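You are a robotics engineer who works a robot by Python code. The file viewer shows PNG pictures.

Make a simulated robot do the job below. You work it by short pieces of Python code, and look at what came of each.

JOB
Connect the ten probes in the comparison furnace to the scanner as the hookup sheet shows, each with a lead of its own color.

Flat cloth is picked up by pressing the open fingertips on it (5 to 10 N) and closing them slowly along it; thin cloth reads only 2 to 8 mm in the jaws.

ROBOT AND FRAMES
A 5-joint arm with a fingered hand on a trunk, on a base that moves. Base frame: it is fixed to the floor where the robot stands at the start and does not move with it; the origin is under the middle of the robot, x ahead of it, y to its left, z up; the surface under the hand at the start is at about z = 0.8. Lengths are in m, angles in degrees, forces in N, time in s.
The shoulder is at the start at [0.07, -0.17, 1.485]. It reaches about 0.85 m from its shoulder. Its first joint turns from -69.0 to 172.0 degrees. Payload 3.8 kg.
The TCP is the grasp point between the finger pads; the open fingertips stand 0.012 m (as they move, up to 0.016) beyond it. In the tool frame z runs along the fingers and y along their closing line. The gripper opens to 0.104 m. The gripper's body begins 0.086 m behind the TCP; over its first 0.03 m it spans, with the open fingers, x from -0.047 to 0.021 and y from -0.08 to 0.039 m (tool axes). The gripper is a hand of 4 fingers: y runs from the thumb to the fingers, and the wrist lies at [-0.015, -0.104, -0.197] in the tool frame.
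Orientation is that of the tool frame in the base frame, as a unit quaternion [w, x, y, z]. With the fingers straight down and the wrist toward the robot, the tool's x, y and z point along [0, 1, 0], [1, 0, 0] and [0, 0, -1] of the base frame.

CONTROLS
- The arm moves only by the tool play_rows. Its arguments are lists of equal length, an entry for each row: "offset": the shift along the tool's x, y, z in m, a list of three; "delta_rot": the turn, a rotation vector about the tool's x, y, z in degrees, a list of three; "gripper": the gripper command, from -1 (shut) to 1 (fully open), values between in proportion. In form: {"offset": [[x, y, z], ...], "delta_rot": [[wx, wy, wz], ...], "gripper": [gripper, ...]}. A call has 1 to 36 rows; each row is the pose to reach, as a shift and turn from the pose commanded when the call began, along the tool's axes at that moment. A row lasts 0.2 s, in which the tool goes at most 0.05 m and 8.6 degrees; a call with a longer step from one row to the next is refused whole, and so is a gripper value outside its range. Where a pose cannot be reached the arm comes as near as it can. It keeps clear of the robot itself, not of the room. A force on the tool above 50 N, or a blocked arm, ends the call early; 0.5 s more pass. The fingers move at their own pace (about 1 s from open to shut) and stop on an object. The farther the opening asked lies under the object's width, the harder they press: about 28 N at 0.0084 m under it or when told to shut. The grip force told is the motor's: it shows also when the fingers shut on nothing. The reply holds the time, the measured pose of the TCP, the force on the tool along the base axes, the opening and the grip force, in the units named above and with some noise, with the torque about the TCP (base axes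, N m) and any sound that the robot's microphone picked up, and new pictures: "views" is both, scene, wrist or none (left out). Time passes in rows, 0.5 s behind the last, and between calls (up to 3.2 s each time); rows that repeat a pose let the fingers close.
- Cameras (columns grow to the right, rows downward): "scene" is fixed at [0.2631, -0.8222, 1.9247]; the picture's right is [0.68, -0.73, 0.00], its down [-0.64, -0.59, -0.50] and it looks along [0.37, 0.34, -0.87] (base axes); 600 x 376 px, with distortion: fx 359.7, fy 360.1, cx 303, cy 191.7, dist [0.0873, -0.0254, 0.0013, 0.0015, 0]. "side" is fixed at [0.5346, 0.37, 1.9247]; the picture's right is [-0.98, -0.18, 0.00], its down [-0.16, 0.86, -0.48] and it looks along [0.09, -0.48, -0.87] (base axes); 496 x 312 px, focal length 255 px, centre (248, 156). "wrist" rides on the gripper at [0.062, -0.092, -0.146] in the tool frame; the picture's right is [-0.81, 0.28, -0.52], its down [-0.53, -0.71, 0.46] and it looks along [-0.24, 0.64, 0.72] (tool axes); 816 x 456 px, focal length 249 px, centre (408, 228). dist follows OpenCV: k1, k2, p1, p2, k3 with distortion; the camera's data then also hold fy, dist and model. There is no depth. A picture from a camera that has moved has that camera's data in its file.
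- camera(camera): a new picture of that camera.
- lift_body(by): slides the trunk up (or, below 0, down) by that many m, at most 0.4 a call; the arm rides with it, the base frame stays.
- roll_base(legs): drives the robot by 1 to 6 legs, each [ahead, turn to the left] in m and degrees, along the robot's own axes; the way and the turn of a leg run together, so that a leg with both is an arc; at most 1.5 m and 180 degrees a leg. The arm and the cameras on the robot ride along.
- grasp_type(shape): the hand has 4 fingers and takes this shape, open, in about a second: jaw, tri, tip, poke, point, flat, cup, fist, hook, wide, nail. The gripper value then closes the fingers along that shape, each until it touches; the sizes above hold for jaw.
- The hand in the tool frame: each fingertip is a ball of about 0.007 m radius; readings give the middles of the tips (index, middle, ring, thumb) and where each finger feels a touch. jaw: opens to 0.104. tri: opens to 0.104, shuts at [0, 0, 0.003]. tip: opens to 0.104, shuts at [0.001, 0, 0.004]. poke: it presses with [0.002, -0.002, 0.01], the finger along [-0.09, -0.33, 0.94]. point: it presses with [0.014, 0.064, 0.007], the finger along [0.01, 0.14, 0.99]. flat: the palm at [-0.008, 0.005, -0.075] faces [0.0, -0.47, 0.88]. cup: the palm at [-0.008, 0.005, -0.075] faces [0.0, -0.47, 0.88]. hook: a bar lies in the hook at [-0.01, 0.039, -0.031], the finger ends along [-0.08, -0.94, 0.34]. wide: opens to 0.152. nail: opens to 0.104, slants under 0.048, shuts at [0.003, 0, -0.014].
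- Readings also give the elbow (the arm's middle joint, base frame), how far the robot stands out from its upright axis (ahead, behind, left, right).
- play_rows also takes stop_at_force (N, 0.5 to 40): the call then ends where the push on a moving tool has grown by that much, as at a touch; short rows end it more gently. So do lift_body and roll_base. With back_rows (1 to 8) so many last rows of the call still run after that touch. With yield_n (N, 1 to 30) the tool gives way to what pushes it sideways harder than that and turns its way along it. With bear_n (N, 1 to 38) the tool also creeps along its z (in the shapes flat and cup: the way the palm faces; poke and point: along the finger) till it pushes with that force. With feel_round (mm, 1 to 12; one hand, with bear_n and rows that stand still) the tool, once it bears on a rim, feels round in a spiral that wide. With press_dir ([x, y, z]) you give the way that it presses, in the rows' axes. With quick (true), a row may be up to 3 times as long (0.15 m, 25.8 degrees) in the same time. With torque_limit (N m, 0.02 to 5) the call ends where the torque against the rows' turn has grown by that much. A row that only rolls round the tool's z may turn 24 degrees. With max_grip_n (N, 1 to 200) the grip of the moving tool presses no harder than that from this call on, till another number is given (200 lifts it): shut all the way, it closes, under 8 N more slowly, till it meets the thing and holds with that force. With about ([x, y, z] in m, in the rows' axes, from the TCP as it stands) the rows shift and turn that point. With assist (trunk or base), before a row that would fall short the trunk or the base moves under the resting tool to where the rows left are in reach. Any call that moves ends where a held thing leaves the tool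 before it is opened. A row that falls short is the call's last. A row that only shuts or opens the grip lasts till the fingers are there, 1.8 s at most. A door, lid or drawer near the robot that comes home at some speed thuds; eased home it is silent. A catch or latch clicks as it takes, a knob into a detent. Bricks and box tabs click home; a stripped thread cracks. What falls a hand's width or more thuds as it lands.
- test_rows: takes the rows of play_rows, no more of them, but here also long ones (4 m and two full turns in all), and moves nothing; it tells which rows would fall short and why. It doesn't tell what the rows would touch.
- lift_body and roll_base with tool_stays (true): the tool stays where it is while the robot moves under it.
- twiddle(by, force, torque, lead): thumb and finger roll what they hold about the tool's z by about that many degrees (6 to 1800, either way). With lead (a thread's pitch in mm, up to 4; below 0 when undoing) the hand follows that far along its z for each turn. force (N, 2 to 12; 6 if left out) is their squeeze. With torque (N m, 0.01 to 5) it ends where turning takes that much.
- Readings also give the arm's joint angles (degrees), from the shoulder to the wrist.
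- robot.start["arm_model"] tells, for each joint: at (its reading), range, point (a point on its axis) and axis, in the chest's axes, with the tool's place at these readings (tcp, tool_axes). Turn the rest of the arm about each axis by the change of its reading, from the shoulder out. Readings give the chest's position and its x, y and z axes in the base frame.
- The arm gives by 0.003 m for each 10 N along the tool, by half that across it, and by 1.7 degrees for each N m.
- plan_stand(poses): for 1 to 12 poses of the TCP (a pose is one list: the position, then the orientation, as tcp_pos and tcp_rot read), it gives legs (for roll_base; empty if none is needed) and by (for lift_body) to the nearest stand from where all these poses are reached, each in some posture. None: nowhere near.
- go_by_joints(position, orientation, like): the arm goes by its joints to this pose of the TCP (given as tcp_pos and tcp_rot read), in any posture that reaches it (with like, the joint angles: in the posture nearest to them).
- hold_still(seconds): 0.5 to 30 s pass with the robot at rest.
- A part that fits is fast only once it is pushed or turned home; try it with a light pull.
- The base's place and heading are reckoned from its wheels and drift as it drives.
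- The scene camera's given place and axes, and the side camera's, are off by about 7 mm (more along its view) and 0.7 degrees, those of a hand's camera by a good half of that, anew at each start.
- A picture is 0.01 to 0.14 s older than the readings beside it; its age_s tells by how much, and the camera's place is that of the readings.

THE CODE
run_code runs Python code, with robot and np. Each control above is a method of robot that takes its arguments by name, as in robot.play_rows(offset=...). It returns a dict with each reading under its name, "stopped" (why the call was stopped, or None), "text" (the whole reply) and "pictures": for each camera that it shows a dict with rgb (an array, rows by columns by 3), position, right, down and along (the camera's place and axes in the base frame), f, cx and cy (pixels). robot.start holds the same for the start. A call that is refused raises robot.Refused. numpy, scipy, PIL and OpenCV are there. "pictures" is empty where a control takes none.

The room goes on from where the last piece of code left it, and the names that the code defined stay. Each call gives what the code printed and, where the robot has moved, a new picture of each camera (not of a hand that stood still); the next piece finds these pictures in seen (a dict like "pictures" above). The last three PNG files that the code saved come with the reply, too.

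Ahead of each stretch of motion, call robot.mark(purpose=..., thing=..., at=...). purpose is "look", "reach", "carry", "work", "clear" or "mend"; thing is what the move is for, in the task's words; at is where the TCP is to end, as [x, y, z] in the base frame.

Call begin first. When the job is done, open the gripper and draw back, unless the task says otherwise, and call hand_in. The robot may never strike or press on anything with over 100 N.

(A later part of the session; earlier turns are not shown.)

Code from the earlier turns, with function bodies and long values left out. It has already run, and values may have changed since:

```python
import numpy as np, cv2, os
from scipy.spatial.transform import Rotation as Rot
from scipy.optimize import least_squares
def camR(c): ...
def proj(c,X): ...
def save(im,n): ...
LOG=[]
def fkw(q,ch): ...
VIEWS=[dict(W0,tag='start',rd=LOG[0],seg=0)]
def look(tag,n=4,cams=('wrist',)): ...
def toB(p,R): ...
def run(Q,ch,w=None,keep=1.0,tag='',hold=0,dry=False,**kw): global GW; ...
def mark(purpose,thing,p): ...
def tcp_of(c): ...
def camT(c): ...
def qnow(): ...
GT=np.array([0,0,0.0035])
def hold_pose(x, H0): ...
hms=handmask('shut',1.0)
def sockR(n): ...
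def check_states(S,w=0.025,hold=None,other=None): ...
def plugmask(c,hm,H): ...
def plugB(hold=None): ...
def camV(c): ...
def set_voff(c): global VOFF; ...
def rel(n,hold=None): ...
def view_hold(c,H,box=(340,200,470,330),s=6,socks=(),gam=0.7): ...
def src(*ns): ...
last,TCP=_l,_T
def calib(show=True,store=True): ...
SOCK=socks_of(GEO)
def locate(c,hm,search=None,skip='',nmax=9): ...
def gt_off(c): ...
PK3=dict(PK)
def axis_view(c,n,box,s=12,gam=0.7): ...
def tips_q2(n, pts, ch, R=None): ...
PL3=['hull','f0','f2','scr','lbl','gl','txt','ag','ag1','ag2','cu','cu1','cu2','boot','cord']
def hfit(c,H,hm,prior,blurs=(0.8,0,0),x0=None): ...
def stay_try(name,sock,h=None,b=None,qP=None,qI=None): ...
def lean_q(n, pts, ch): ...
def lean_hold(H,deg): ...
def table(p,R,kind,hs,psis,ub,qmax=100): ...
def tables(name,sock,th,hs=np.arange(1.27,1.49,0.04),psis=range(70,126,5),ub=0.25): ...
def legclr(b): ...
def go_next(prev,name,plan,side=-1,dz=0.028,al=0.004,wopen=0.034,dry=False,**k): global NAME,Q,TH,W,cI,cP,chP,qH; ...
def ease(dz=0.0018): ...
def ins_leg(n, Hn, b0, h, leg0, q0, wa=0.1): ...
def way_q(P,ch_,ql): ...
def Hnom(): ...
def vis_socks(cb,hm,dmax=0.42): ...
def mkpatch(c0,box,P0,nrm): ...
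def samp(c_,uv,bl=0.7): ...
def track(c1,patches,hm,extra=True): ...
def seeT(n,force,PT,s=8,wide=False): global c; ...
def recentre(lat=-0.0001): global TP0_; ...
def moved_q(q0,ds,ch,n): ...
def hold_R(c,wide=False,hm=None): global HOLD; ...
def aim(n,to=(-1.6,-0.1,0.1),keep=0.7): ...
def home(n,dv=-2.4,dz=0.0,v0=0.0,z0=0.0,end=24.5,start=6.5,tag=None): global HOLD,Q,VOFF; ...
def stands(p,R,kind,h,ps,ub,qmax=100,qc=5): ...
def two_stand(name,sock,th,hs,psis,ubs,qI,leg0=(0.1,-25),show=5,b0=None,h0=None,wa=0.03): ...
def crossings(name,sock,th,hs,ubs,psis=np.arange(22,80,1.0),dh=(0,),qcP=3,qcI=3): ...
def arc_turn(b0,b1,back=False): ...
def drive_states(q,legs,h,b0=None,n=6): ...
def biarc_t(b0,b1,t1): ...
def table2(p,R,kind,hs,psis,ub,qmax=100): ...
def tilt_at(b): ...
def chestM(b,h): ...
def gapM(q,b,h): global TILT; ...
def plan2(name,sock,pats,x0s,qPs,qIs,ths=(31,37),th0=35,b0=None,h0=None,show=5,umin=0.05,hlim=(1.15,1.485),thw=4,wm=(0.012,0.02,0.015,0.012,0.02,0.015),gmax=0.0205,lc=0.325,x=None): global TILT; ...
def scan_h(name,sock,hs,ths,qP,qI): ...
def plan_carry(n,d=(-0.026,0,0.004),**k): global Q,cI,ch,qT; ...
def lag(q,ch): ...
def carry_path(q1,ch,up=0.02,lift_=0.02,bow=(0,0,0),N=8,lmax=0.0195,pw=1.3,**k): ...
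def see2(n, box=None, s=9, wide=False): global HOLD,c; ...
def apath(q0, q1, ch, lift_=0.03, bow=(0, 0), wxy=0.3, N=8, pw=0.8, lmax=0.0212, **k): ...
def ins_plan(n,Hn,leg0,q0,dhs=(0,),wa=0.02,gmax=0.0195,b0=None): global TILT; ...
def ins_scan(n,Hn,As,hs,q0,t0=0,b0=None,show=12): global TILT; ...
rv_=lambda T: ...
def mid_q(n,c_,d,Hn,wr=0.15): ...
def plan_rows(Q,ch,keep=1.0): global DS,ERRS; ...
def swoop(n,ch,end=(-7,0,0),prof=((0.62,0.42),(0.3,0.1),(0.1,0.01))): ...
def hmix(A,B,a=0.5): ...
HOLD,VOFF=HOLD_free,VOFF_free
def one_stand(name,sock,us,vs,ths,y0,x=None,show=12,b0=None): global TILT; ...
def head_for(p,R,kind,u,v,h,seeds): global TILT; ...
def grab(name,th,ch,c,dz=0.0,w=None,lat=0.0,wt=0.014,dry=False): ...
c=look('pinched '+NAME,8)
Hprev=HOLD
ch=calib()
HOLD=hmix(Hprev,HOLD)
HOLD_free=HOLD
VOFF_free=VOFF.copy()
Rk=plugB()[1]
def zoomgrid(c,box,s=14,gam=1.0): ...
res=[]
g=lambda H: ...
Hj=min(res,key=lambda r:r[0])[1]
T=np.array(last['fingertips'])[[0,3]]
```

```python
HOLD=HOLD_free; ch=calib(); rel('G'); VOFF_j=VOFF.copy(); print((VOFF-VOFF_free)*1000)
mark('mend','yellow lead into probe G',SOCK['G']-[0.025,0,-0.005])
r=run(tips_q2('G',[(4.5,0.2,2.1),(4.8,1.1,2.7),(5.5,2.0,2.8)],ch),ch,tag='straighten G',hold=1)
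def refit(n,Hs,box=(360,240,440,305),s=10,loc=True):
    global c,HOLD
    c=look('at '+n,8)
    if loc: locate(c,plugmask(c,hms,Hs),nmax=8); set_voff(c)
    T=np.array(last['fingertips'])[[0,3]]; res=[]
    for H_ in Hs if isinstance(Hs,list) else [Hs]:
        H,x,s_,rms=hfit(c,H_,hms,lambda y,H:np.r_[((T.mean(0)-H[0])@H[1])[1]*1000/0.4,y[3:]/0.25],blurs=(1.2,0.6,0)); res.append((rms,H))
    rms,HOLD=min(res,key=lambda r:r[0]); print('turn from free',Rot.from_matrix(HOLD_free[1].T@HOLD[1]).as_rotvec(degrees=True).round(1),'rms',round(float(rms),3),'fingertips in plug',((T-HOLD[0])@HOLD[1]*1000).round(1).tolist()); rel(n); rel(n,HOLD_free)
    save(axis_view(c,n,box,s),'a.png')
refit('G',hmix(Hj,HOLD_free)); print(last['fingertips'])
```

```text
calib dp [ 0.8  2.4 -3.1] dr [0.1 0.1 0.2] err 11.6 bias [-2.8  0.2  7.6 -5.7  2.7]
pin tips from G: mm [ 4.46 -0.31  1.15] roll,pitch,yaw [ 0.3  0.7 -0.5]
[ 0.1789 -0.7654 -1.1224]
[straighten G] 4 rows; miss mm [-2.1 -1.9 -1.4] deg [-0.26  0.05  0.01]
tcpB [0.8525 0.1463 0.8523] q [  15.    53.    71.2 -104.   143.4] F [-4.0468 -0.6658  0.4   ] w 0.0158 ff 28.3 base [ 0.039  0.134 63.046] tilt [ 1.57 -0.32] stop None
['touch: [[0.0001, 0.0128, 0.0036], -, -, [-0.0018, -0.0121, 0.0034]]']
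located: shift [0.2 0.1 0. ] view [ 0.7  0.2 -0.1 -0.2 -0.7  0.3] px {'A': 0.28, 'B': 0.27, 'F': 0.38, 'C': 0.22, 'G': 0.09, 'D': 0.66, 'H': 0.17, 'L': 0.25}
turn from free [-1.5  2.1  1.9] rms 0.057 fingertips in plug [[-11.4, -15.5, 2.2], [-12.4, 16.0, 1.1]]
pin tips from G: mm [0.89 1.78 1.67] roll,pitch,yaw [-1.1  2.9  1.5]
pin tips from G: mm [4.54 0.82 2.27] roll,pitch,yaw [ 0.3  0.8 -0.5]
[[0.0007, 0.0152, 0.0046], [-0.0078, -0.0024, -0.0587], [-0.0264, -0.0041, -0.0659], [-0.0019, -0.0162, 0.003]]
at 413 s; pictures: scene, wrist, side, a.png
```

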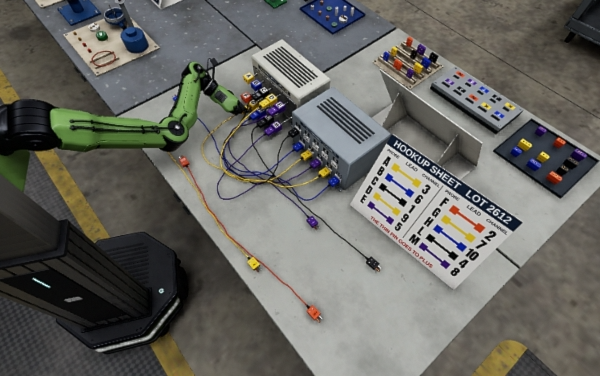

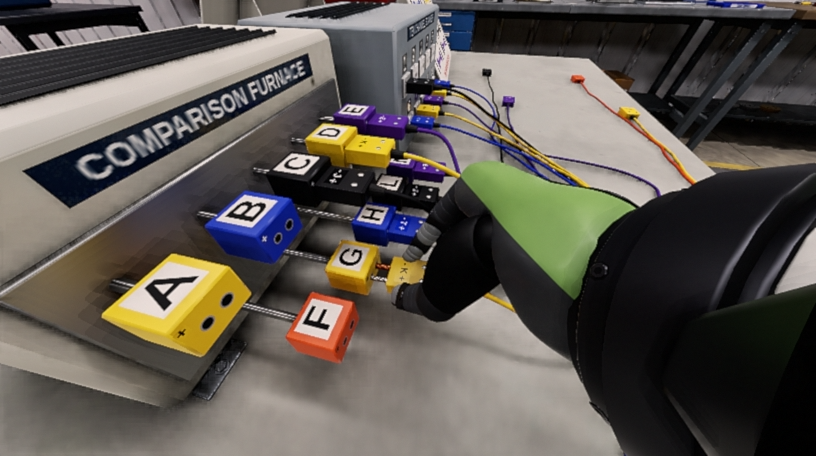

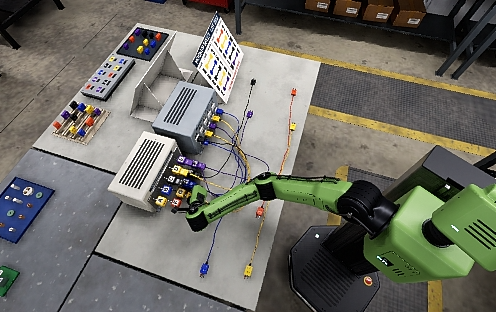

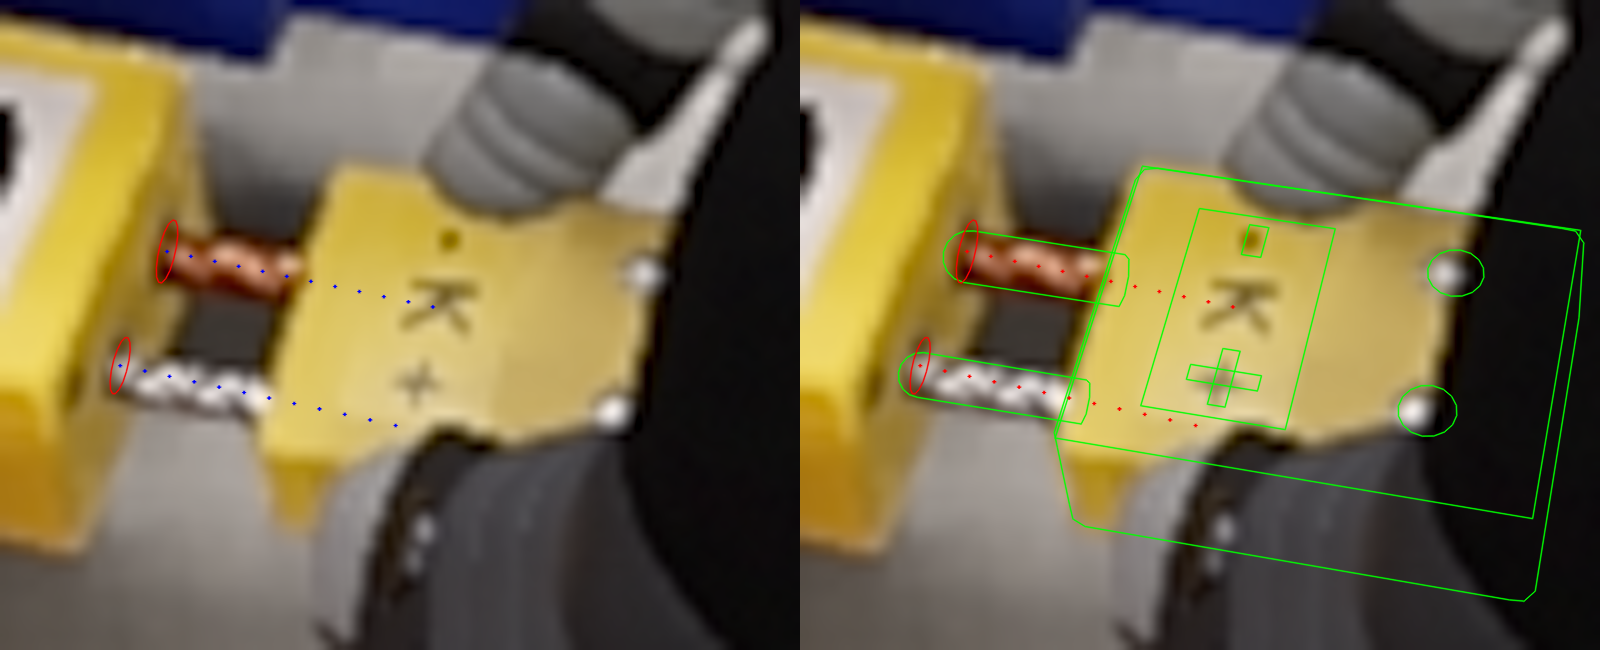

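```python
HOLD=HOLD_free; VOFF=VOFF_j
mark('mend','yellow lead into probe G',SOCK['G']-[0.033,0,-0.006])
r=run(tips_q2('G',[(3.0,1.5,2.5),(0.5,1.2,2.2),(-1.5,1.0,2.0)],ch),ch,tag='back G',hold=1,max_grip_n=12)
refit('G',hmix(Hj,HOLD_free)); print(last['fingertips'])
save(zoomgrid(c,(360,245,435,305),s=18,gam=0.8),'b.png')
```

```text
[back G] 4 rows; miss mm [ 0.8 -0.4 -1.5] deg [-0.04  0.09  0.19]
tcpB [0.8484 0.147  0.8514] q [  13.9   53.    72.8 -105.   143.9] F [-0.3502  1.0618  0.2   ] w 0.0152 ff 5.6 base [ 0.039  0.134 63.147] tilt [ 1.61 -0.31] stop None
['touch: [[0.0002, 0.0134, 0.0044], -, -, [0.0, -0.0132, 0.0029]]']
located: shift [-0.1  0.  -0. ] view [-0.3  0.1 -0.9 -0.5  0.1 -0.4] px {'A': 0.34, 'B': 0.27, 'F': 0.42, 'C': 0.23, 'G': 0.19, 'D': 0.53, 'H': 0.32, 'L': 0.19}
turn from free [-1.5 -5.4  2.7] rms 0.051 fingertips in plug [[-14.1, -16.7, 2.5], [-12.3, 16.4, 3.5]]
pin tips from G: mm [-2.55  2.71  2.2 ] roll,pitch,yaw [-1.6 -4.6  2.4]
pin tips from G: mm [-1.08  1.1   0.52] roll,pitch,yaw [-0.2  0.8 -0.3]
[[-0.0002, 0.0162, 0.0052], [-0.0078, -0.0024, -0.0587], [-0.0264, -0.0041, -0.0659], [0.0002, -0.0169, 0.003]]
at 415 s; pictures: scene, wrist, side, a.png, b.png
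```

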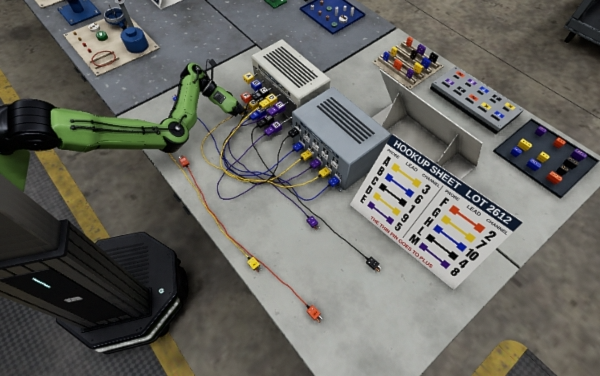

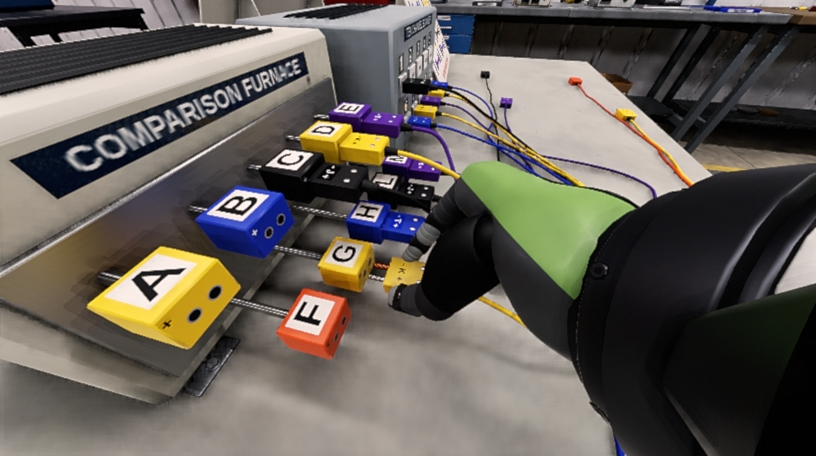

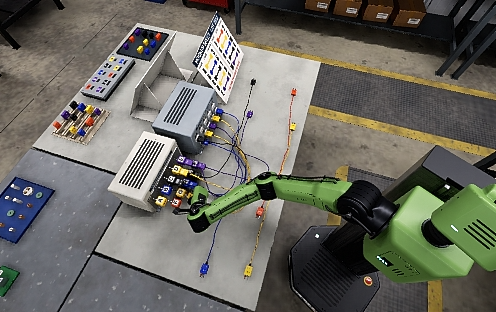

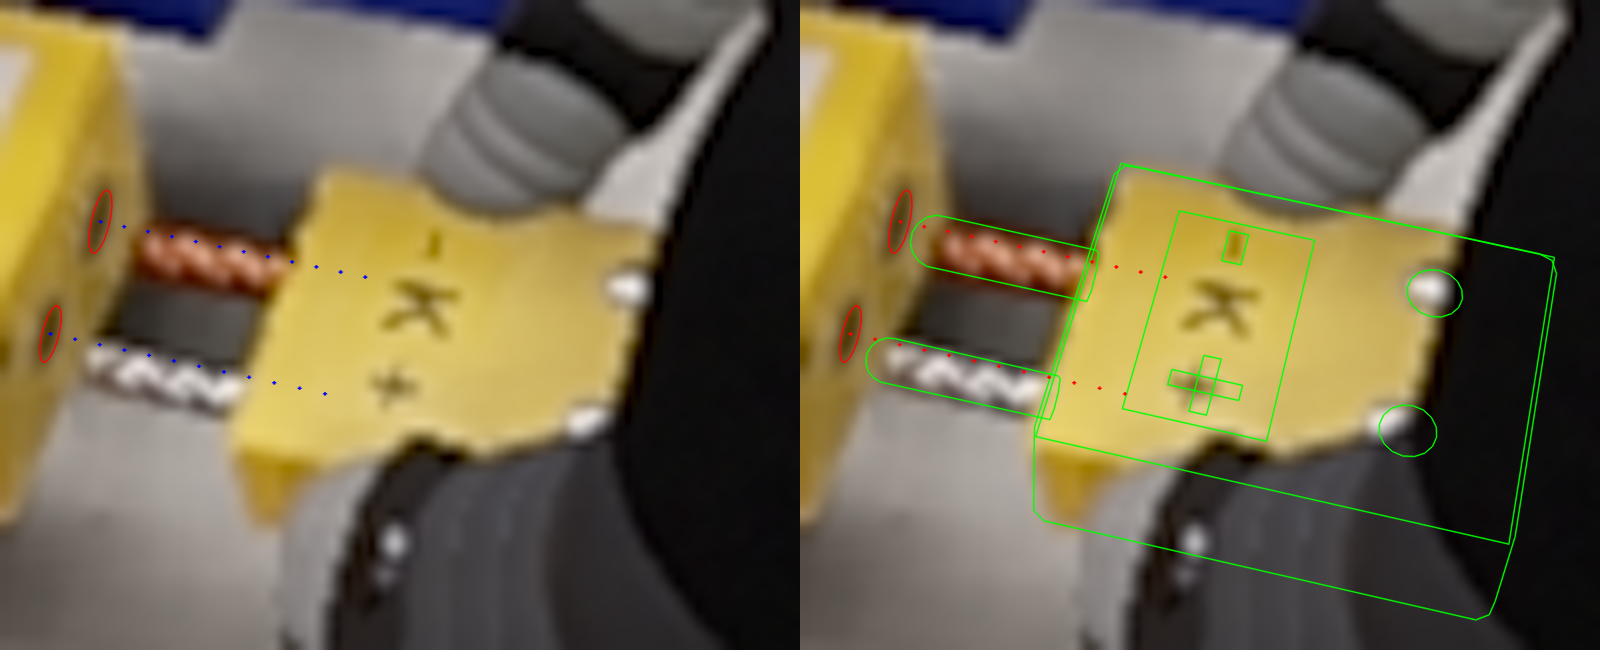

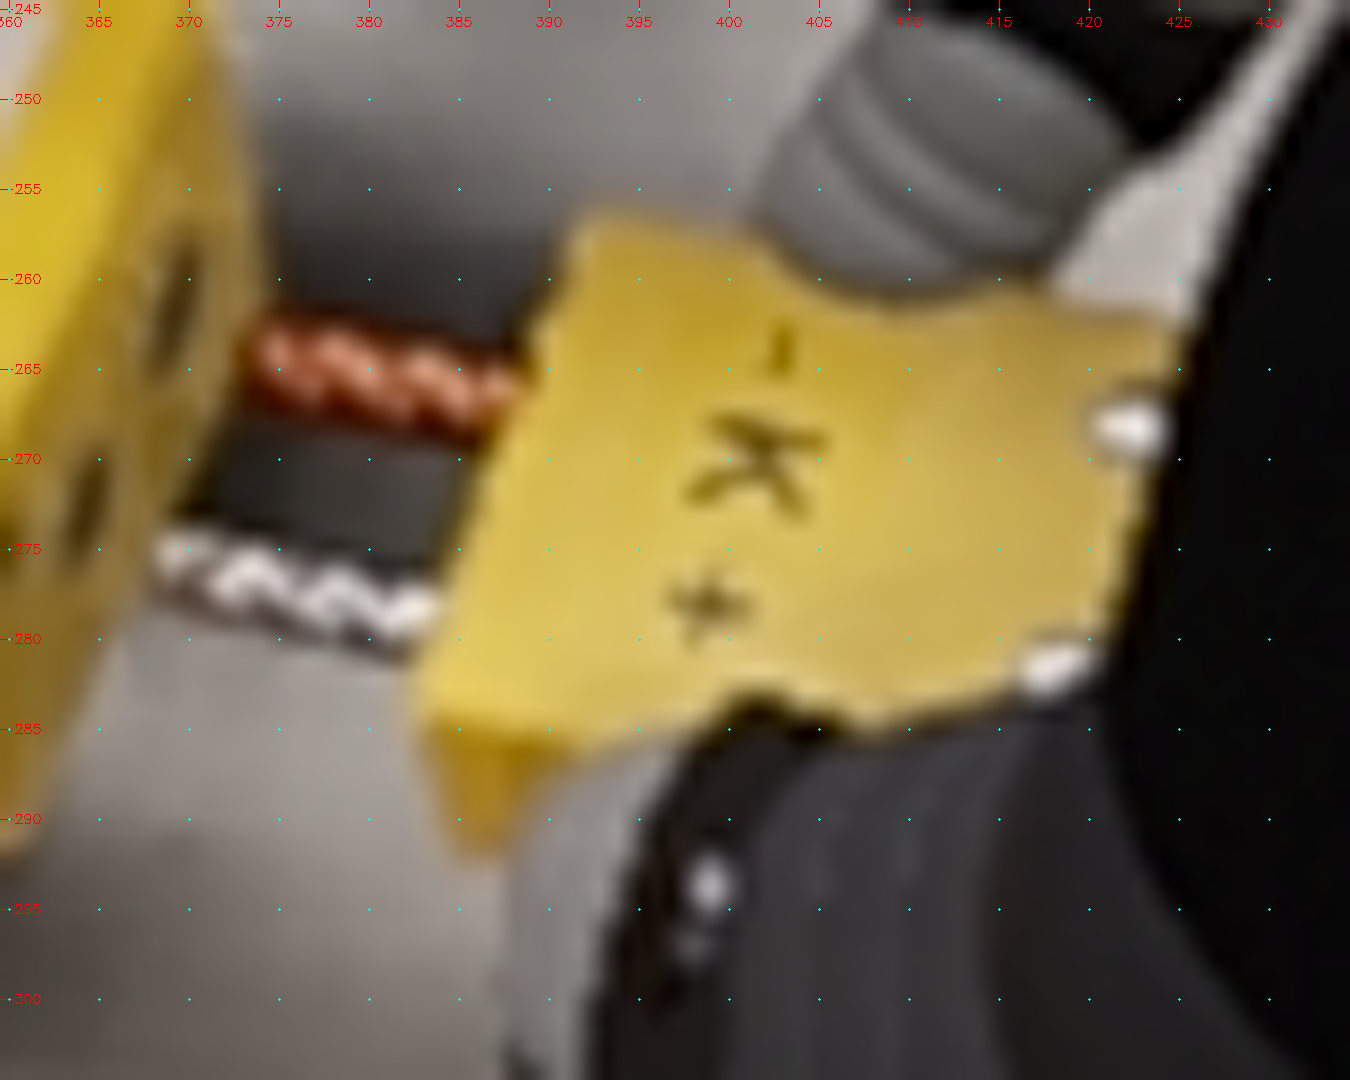

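```python
print(PK3)
k=PK3; zt=k['h']/2; e_=k['r']*0.3
FE=dict(far=[-e_,-k['w']/2+e_,zt-e_],near=[-e_,k['w']/2-e_,zt-e_],bot=[-e_,k['w']/2-e_,-zt+e_],minus=[-0.0108,-0.0067,zt],plus=[-0.01125,0.0055,zt],s1=[-0.0263,-0.006,zt+k['sz']],s2=[-0.0263,0.006,zt+k['sz']],cu=[k['pl'],-k['sp']/2,0],ag=[k['pl'],k['sp']/2,0])
def pnp(c,obs,lines,Hs):
    ct=camT(c); T=np.array(c['rd']['fingertips'])[[0,3]]
    def f(y):
        H=hold_pose(y,Hs); r=[(proj(ct,H[0]+H[1]@FE[n])-uv)/sd for n,(uv,sd) in obs.items()]
        for yy,uv in lines:
            a,b=proj(ct,H[0]+H[1]@[0,yy,0]),proj(ct,H[0]+H[1]@[0.014,yy,0]); d=(b-a)/np.linalg.norm(b-a); r.append([(d[0]*(uv[1]-a[1])-d[1]*(uv[0]-a[0]))/0.25])
        return np.concatenate(r+[[((T.mean(0)-H[0])@H[1])[1]*1000/0.4]])
    s=least_squares(f,np.zeros(6),x_scale=[.001]*3+[.02]*3); H=hold_pose(s.x,Hs); C=np.linalg.inv(s.jac.T@s.jac)
    print('turn from free',Rot.from_matrix(HOLD_free[1].T@H[1]).as_rotvec(degrees=True).round(1),'sd',np.degrees(np.sqrt(np.diag(H[1].T@C[3:,3:]@H[1]))).round(1),'res',s.fun.round(1),'fingertips in plug',((T-H[0])@H[1]*1000).round(1).tolist()); return H
obs=dict(far=((392.0,256.1),0.5),near=((382.8,284.3),0.5),bot=((385.0,292.2),0.6),minus=((402.8,263.9),0.3),plus=((398.7,278.1),0.3),s1=((422.4,268.3),0.4),s2=((418.8,282.2),0.6),cu=((372.8,263.6),0.6),ag=((367.5,276.0),0.6))
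lines=[(-k['sp']/2,(376,264.3)),(-k['sp']/2,(386,266.7)),(k['sp']/2,(371,276.7)),(k['sp']/2,(382,279.0))]
Hp=pnp(c,obs,lines,HOLD_free); rel('G',Hp)
T=np.array(last['fingertips'])[[0,3]]
H,x,s_,rms=hfit(c,Hp,hms,lambda y,H:np.r_[((T.mean(0)-H[0])@H[1])[1]*1000/0.4,y[3:]/0.25],blurs=(0.6,0)); print(rms,Rot.from_matrix(HOLD_free[1].T@H[1]).as_rotvec(degrees=True).round(1)); rel('G',H)
save(np.hstack([view_hold(c,Hp,box=(360,245,435,305),s=10)[:,750:],view_hold(c,H,box=(360,245,435,305),s=10)[:,750:]]),'a.png')
```

```text
{'l': 0.0352, 'w': 0.0256, 'h': 0.0128, 'r': 0.0014, 'pl': 0.0146, 'sp': np.float64(0.011170708835289114), 'sx': np.float64(0.02641565441682573), 'sy': np.float64(0.005907285132295818), 'sr': 0.0021, 'bl': 0.011, 'b0': 0.0043, 'b1': 0.0028, 'ra': 0.00168, 'rc': 0.00205, 'sz': 0.0008}
turn from free [-5.8  2.7 -0.6] sd [1.1 1.1 0.5] res [ 0.1 -0.3 -1.5 -0.5 -0.7 -1.2 -0.   0.7  0.8  0.6  0.2 -0.7  0.   0.3 -0.2  0.5  0.5  0.1  1.  -1.   0.1 -0.2  0.1] fingertips in plug [[-13.4, -16.5, 0.7], [-13.7, 16.5, 4.4]]
pin tips from G: mm [-2.54  0.64 -1.23] roll,pitch,yaw [-6.   3.6 -0.9]
0.051190034 [-1.8 -1.4  0.7]
pin tips from G: mm [-2.74  1.63  0.35] roll,pitch,yaw [-1.9 -0.6  0.4]
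at 415 s; pictures: a.png
```

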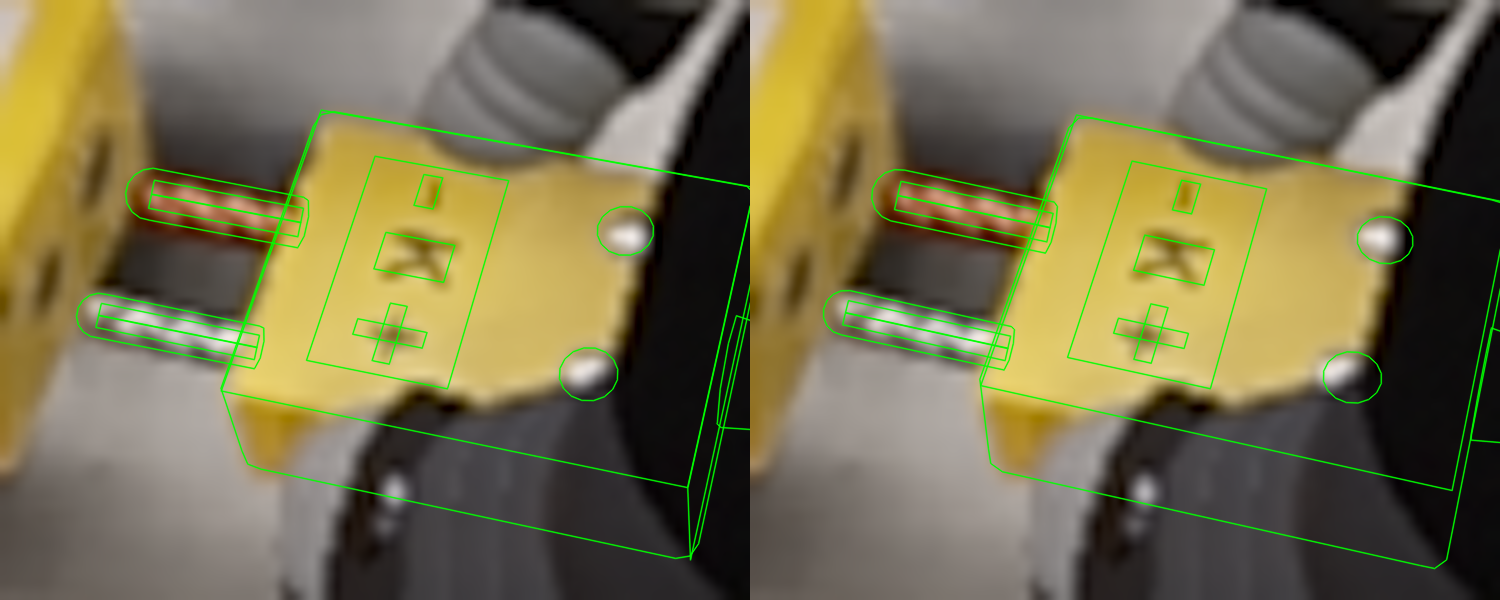

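```python
GV=[v for v in VIEWS if v['tag']=='at G']; print(len(GV))
def relv(c,H,n):
    cv_=camV(c); ct=camT(c); Rb=camR(cv_).T@camR(ct); p=cv_['position']+Rb@(H[0]-ct['position']); R=Rb@H[1]; Rs=sockR(n)
    T=np.array(c['rd']['fingertips'])[[0,3]].mean(0); pm=cv_['position']+Rb@(T-ct['position'])
    print('  tips',(Rs.T@(p+R@[0.0145,0,0]-SOCK[n])*1000).round(2),'rpy',Rot.from_matrix(Rs.T@R).as_rotvec(degrees=True).round(1),'pinch',(Rs.T@(pm-SOCK[n])*1000).round(1))
o1=dict(far=((392.3,255.9),0.5),near=((386.2,285.6),0.5),bot=((388,293.2),0.6),minus=((404.2,263.4),0.3),plus=((402.0,278.2),0.3),s1=((424.2,266.0),0.4),s2=((422.0,280.2),0.6))
l1=[(-k['sp']/2,(376,266.0)),(-k['sp']/2,(388,267.1)),(k['sp']/2,(372,278.4)),(k['sp']/2,(385,279.7))]
H1=pnp(GV[2],o1,l1,HOLD_free); relv(GV[2],H1,'G')
relv(GV[4],Hp,'G'); relv(GV[1],HOLD_free,'G')
save(zoomgrid(GV[1],(355,245,430,305),s=18,gam=0.8),'a.png'); save(zoomgrid(GV[3],(360,245,435,305),s=18,gam=0.8),'b.png')
```

```text
5
turn from free [-7.3  2.5  4.8] sd [1.1 1.6 0.7] res [ 0.2  0.2 -1.3 -0.6 -0.2 -1.5  0.1  0.1 -0.1 -0.5  0.7 -0.4  0.8  0.5 -0.8 -0.   0.7  1.5  0.6] fingertips in plug [[-13.1, -16.3, 0.8], [-13.8, 16.8, 2.9]]
  tips [1.26 1.37 0.43] rpy [-7.   3.2  4.3] pinch [-26.5  -0.1   3.9]
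  tips [-2.46  0.65 -1.34] rpy [-6.   3.6 -0.9] pinch [-30.3   1.5   2.9]
  tips [-2.84 -0.15  0.38] rpy [-0.6  0.8 -0.4] pinch [-32.    0.1   3.5]
at 415 s; pictures: a.png, b.png
```

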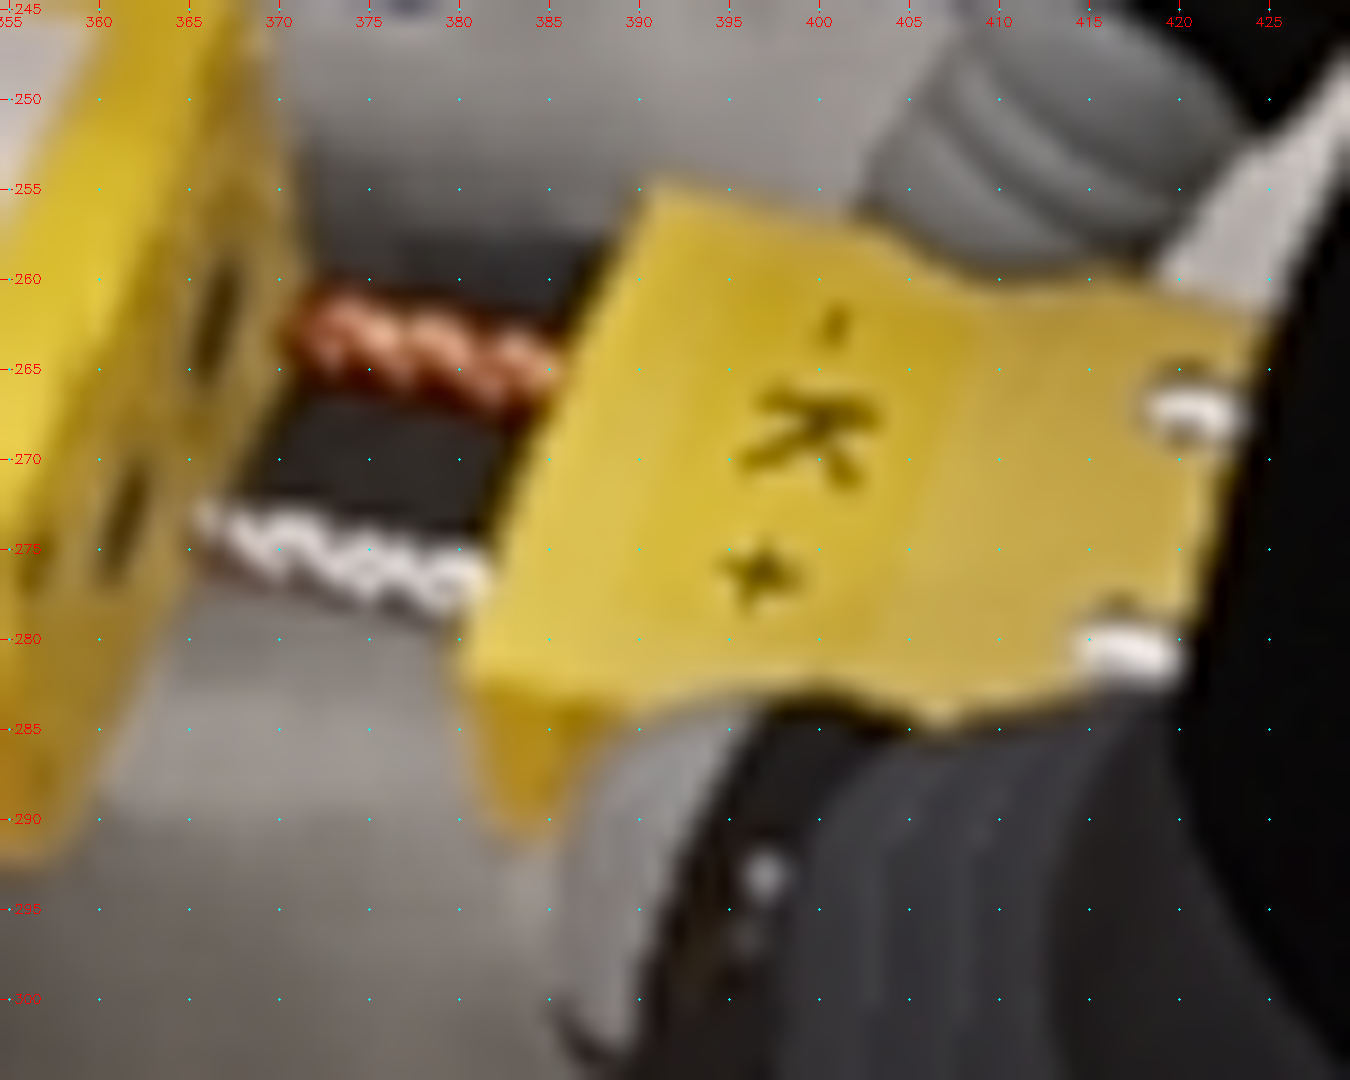

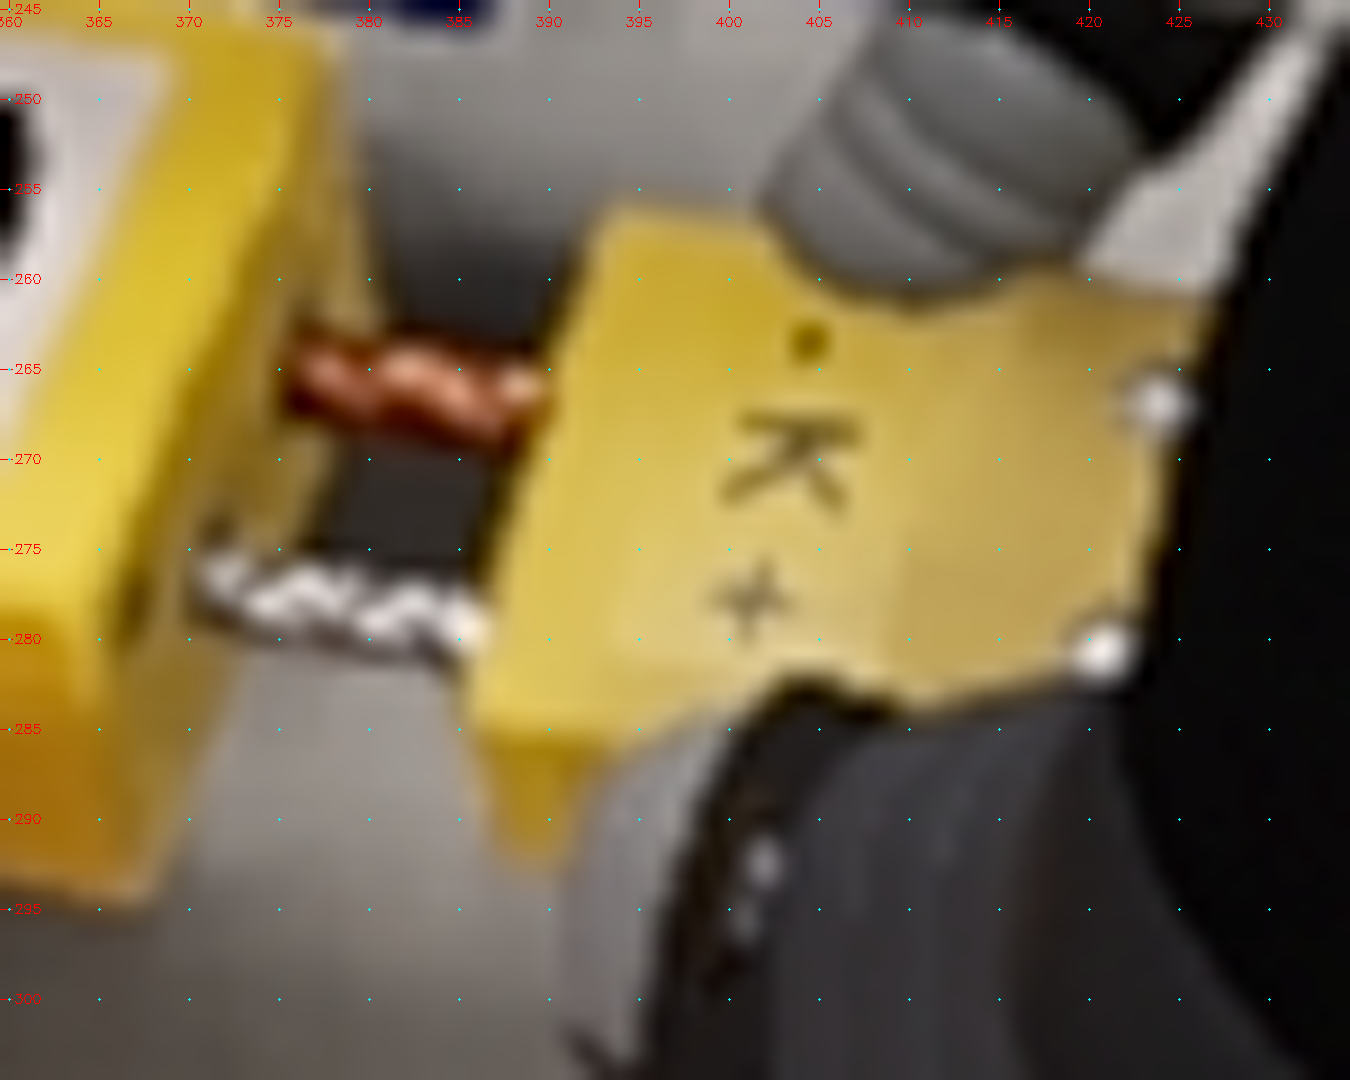

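```python
o0=dict(far=((390.3,254.2),0.5),near=((379.9,282.0),0.5),bot=((382.2,291.5),0.6),minus=((400.8,262.7),0.3),plus=((396.6,276.4),0.3),s1=((420.7,267.0),0.4),s2=((417.1,280.5),0.6),cu=((370.0,262.4),0.6),ag=((364.7,273.8),0.6))
l0=[(-k['sp']/2,(373,263.1)),(-k['sp']/2,(384.5,265.6)),(k['sp']/2,(368,274.5)),(k['sp']/2,(380.1,277.3))]
H00=pnp(GV[1],o0,l0,HOLD_free); relv(GV[1],H00,'G')
o2_=dict(far=((393.0,255.5),0.5),near=((385.4,284.9),0.5),bot=((387.6,292.9),0.6),minus=((404.4,263.6),0.3),plus=((401.3,277.8),0.3),s1=((423.9,266.9),0.4),s2=((420.9,281.0),0.6))
l2=[(-k['sp']/2,(376.7,265.3)),(-k['sp']/2,(388.4,266.9)),(k['sp']/2,(372.0,277.1)),(k['sp']/2,(385.1,279.5))]
H2=pnp(GV[3],o2_,l2,HOLD_free); relv(GV[3],H2,'G')
for v in GV: print(np.round(toB(*tcp_of(v))[0]*1000,1), (gt_off(v)*1000).round(1))
```

```text
turn from free [-2.1  0.8 -0.4] sd [1.  1.  0.6] res [-0.3  1.1 -0.3 -0.7 -1.1 -2.5  0.2  0.3  0.9 -0.1 -0.3 -0.2 -0.4  0.2  0.3  0.1  0.5  0.6 -0.3 -0.8  1.1  0.4 -0.3] fingertips in plug [[-16.2, -17.3, 1.3], [-14.0, 17.0, 2.8]]
  tips [-2.44 -0.3   0.67] rpy [-2.7  1.5 -0.8] pinch [-32.    0.1   3.5]
turn from free [-6.   4.   1.4] sd [1.1 1.5 0.7] res [ 0.5  0.8 -1.8 -0.9 -0.6 -1.7  0.1 -0.  -0.3  0.5  1.3 -0.6  0.9  0.3 -0.7 -0.3  1.6  0.3  0.8] fingertips in plug [[-11.8, -15.4, 0.6], [-13.1, 16.1, 2.0]]
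  tips [1.36 1.29 1.11] rpy [-5.6  4.8  1. ] pinch [-25.4   1.4   4.6]
[824.  153.5 860. ] [ 0.3 -1.2 -1.3]
[846.5 145.4 850.2] [-0.3  0.4  0.2]
[853.7 146.1 852. ] [-0.2 -0.5 -0.9]
[852.6 146.5 852.3] [ 0.9  0.3 -0. ]
[848.4 147.  851.3] [-0.4  0.  -0.8]
at 415 s; pictures: none, as the robot has not moved
```

```python
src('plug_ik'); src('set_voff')
Hc=hold_pose(np.r_[0,0,0,Hp[1]@np.radians([0.8,-0.4,0.2])],Hp); Hc=(Hp[0]+Hp[1]@[0.0145,0,0]-Hc[1]@[0.0145,0,0],Hc[1]); HOLD=Hc
ch=calib(); set_voff(c); Vv=VOFF.copy(); VOFF=Vv*0+np.array([Vv[0],0,0]); 
# keep the part of the view's correction that lies across the camera ray
ray=np.array([0,0.6,0.8]); VOFF=Vv-ray*(Vv@ray); print(Vv*1000,VOFF*1000); rel('G')
def tipq(n,d,R,ch,q,wrot):
    Rs=sockR(n); P=SOCK[n]-VOFF+Rs@(np.array(d)/1000); tip=HOLD[0]+HOLD[1]@[0.0145,0,0]
    def f(q): p,Rt=fkw(q,ch)[2:]; return np.r_[(p+Rt@tip-P)*1000*3,Rot.from_matrix(Rt@HOLD[1]@R.T).as_rotvec(degrees=True)*wrot]
    s=least_squares(f,q,x_scale=5); return s.x,Rot.from_matrix(Rs.T@fkw(s.x,ch)[3]@HOLD[1]).as_rotvec(degrees=True)
q1,rv=tipq('G',(-2.2,0.9,1.4),sockR('G'),ch,qnow(),np.array([0.5,0.33,0.36])); print(q1.round(1),rv.round(1),qnow().round(1),check_states([(q1,ch)],0.018))
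```

```text
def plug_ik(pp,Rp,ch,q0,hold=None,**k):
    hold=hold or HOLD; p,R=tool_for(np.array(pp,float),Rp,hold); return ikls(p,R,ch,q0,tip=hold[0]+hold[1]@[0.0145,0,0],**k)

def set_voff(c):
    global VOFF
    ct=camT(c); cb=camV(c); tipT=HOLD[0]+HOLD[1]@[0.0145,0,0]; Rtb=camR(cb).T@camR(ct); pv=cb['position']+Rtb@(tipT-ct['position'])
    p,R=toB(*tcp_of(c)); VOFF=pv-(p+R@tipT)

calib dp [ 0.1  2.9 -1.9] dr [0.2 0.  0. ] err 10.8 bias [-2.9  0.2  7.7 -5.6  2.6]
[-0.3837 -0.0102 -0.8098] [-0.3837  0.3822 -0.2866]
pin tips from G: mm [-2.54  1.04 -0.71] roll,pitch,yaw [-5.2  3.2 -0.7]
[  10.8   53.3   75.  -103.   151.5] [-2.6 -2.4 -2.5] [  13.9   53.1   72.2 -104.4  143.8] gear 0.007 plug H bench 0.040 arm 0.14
at 415 s; pictures: scene, wrist, side
```

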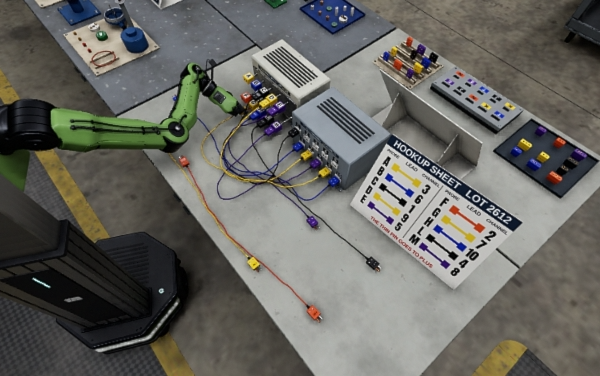

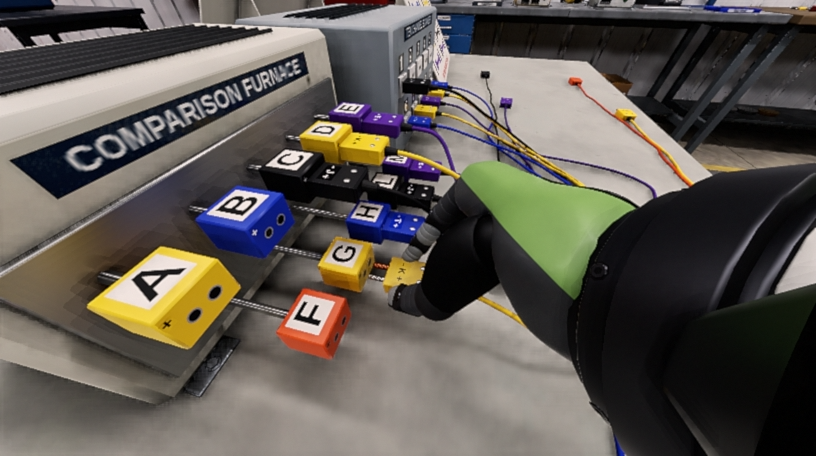

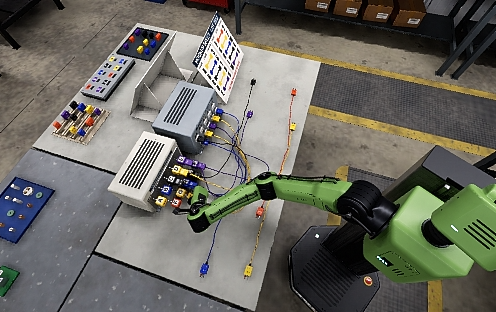

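```python
q1,rv=tipq('G',(-2.2,0.9,1.4),sockR('G'),ch,qnow(),np.array([0.42,0.33,0.36])); print(rv.round(1))
q0=qnow(); R0=plugB()[1]; R1=fkw(q1,ch)[3]@HOLD[1]; Q=[]
for s_,d in((0.35,(-2.9,1.0,0.1)),(0.7,(-2.7,0.95,0.9))):
    Q.append(tipq('G',d,R0@Rot.from_rotvec(s_*Rot.from_matrix(R0.T@R1).as_rotvec()).as_matrix(),ch,q0,np.ones(3)*0.4)[0])
r=run(Q+[q1],ch,tag='aim G',hold=1,keep=0.85)
def seeH(n,box=(355,240,435,305),s=10):
    # the grip is taken as known; only the sockets are fitted
    global c,VOFF
    c=look('at '+n,8); locate(c,plugmask(c,hms,HOLD),nmax=8); set_voff(c); Vv=VOFF.copy(); ray=np.array([0,0.6,0.8]); VOFF=Vv-0.7*ray*(Vv@ray); print('voff',(Vv*1000).round(1)); tp,_=rel(n); save(axis_view(c,n,box,s),'a.png'); return tp
seeH('G'); ch=calib(); save(zoomgrid(c,(360,245,435,305),s=18,gam=0.8),'b.png')
```

```text
[-3.  -1.9 -2. ]
[aim G] 4 rows; miss mm [-1.4 -0.4  0.4] deg [-0.13 -0.03  0.1 ]
tcpB [0.8468 0.1469 0.8511] q [  10.7   53.5   75.7 -103.6  150.7] F [-0.0162 -0.6081  1.2   ] w 0.0155 ff 5.0 base [ 0.039  0.134 63.039] tilt [ 1.61 -0.32] stop None
['touch: [[-0.0002, 0.0134, 0.0048], -, -, [0.0007, -0.0132, 0.0036]]']
located: shift [ 0.2 -0.1  0. ] view [ 0.8 -0.4 -0.9 -0.6 -0.9  0.6] px {'A': 0.34, 'B': 0.17, 'F': 0.32, 'C': 0.19, 'G': 0.09, 'D': 0.61, 'H': 0.19, 'L': 0.16}
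voff [ 1.1 -0.3 -0.8]
pin tips from G: mm [-1.87  0.15  1.73] roll,pitch,yaw [-3.2 -1.9 -1.9]
calib dp [ 1.3  3.1 -1.9] dr [ 0.3  0.  -0.1] err 8.5 bias [-3.3  0.4  7.9 -5.7  2.8]
at 416 s; pictures: scene, wrist, side, a.png, b.png
```

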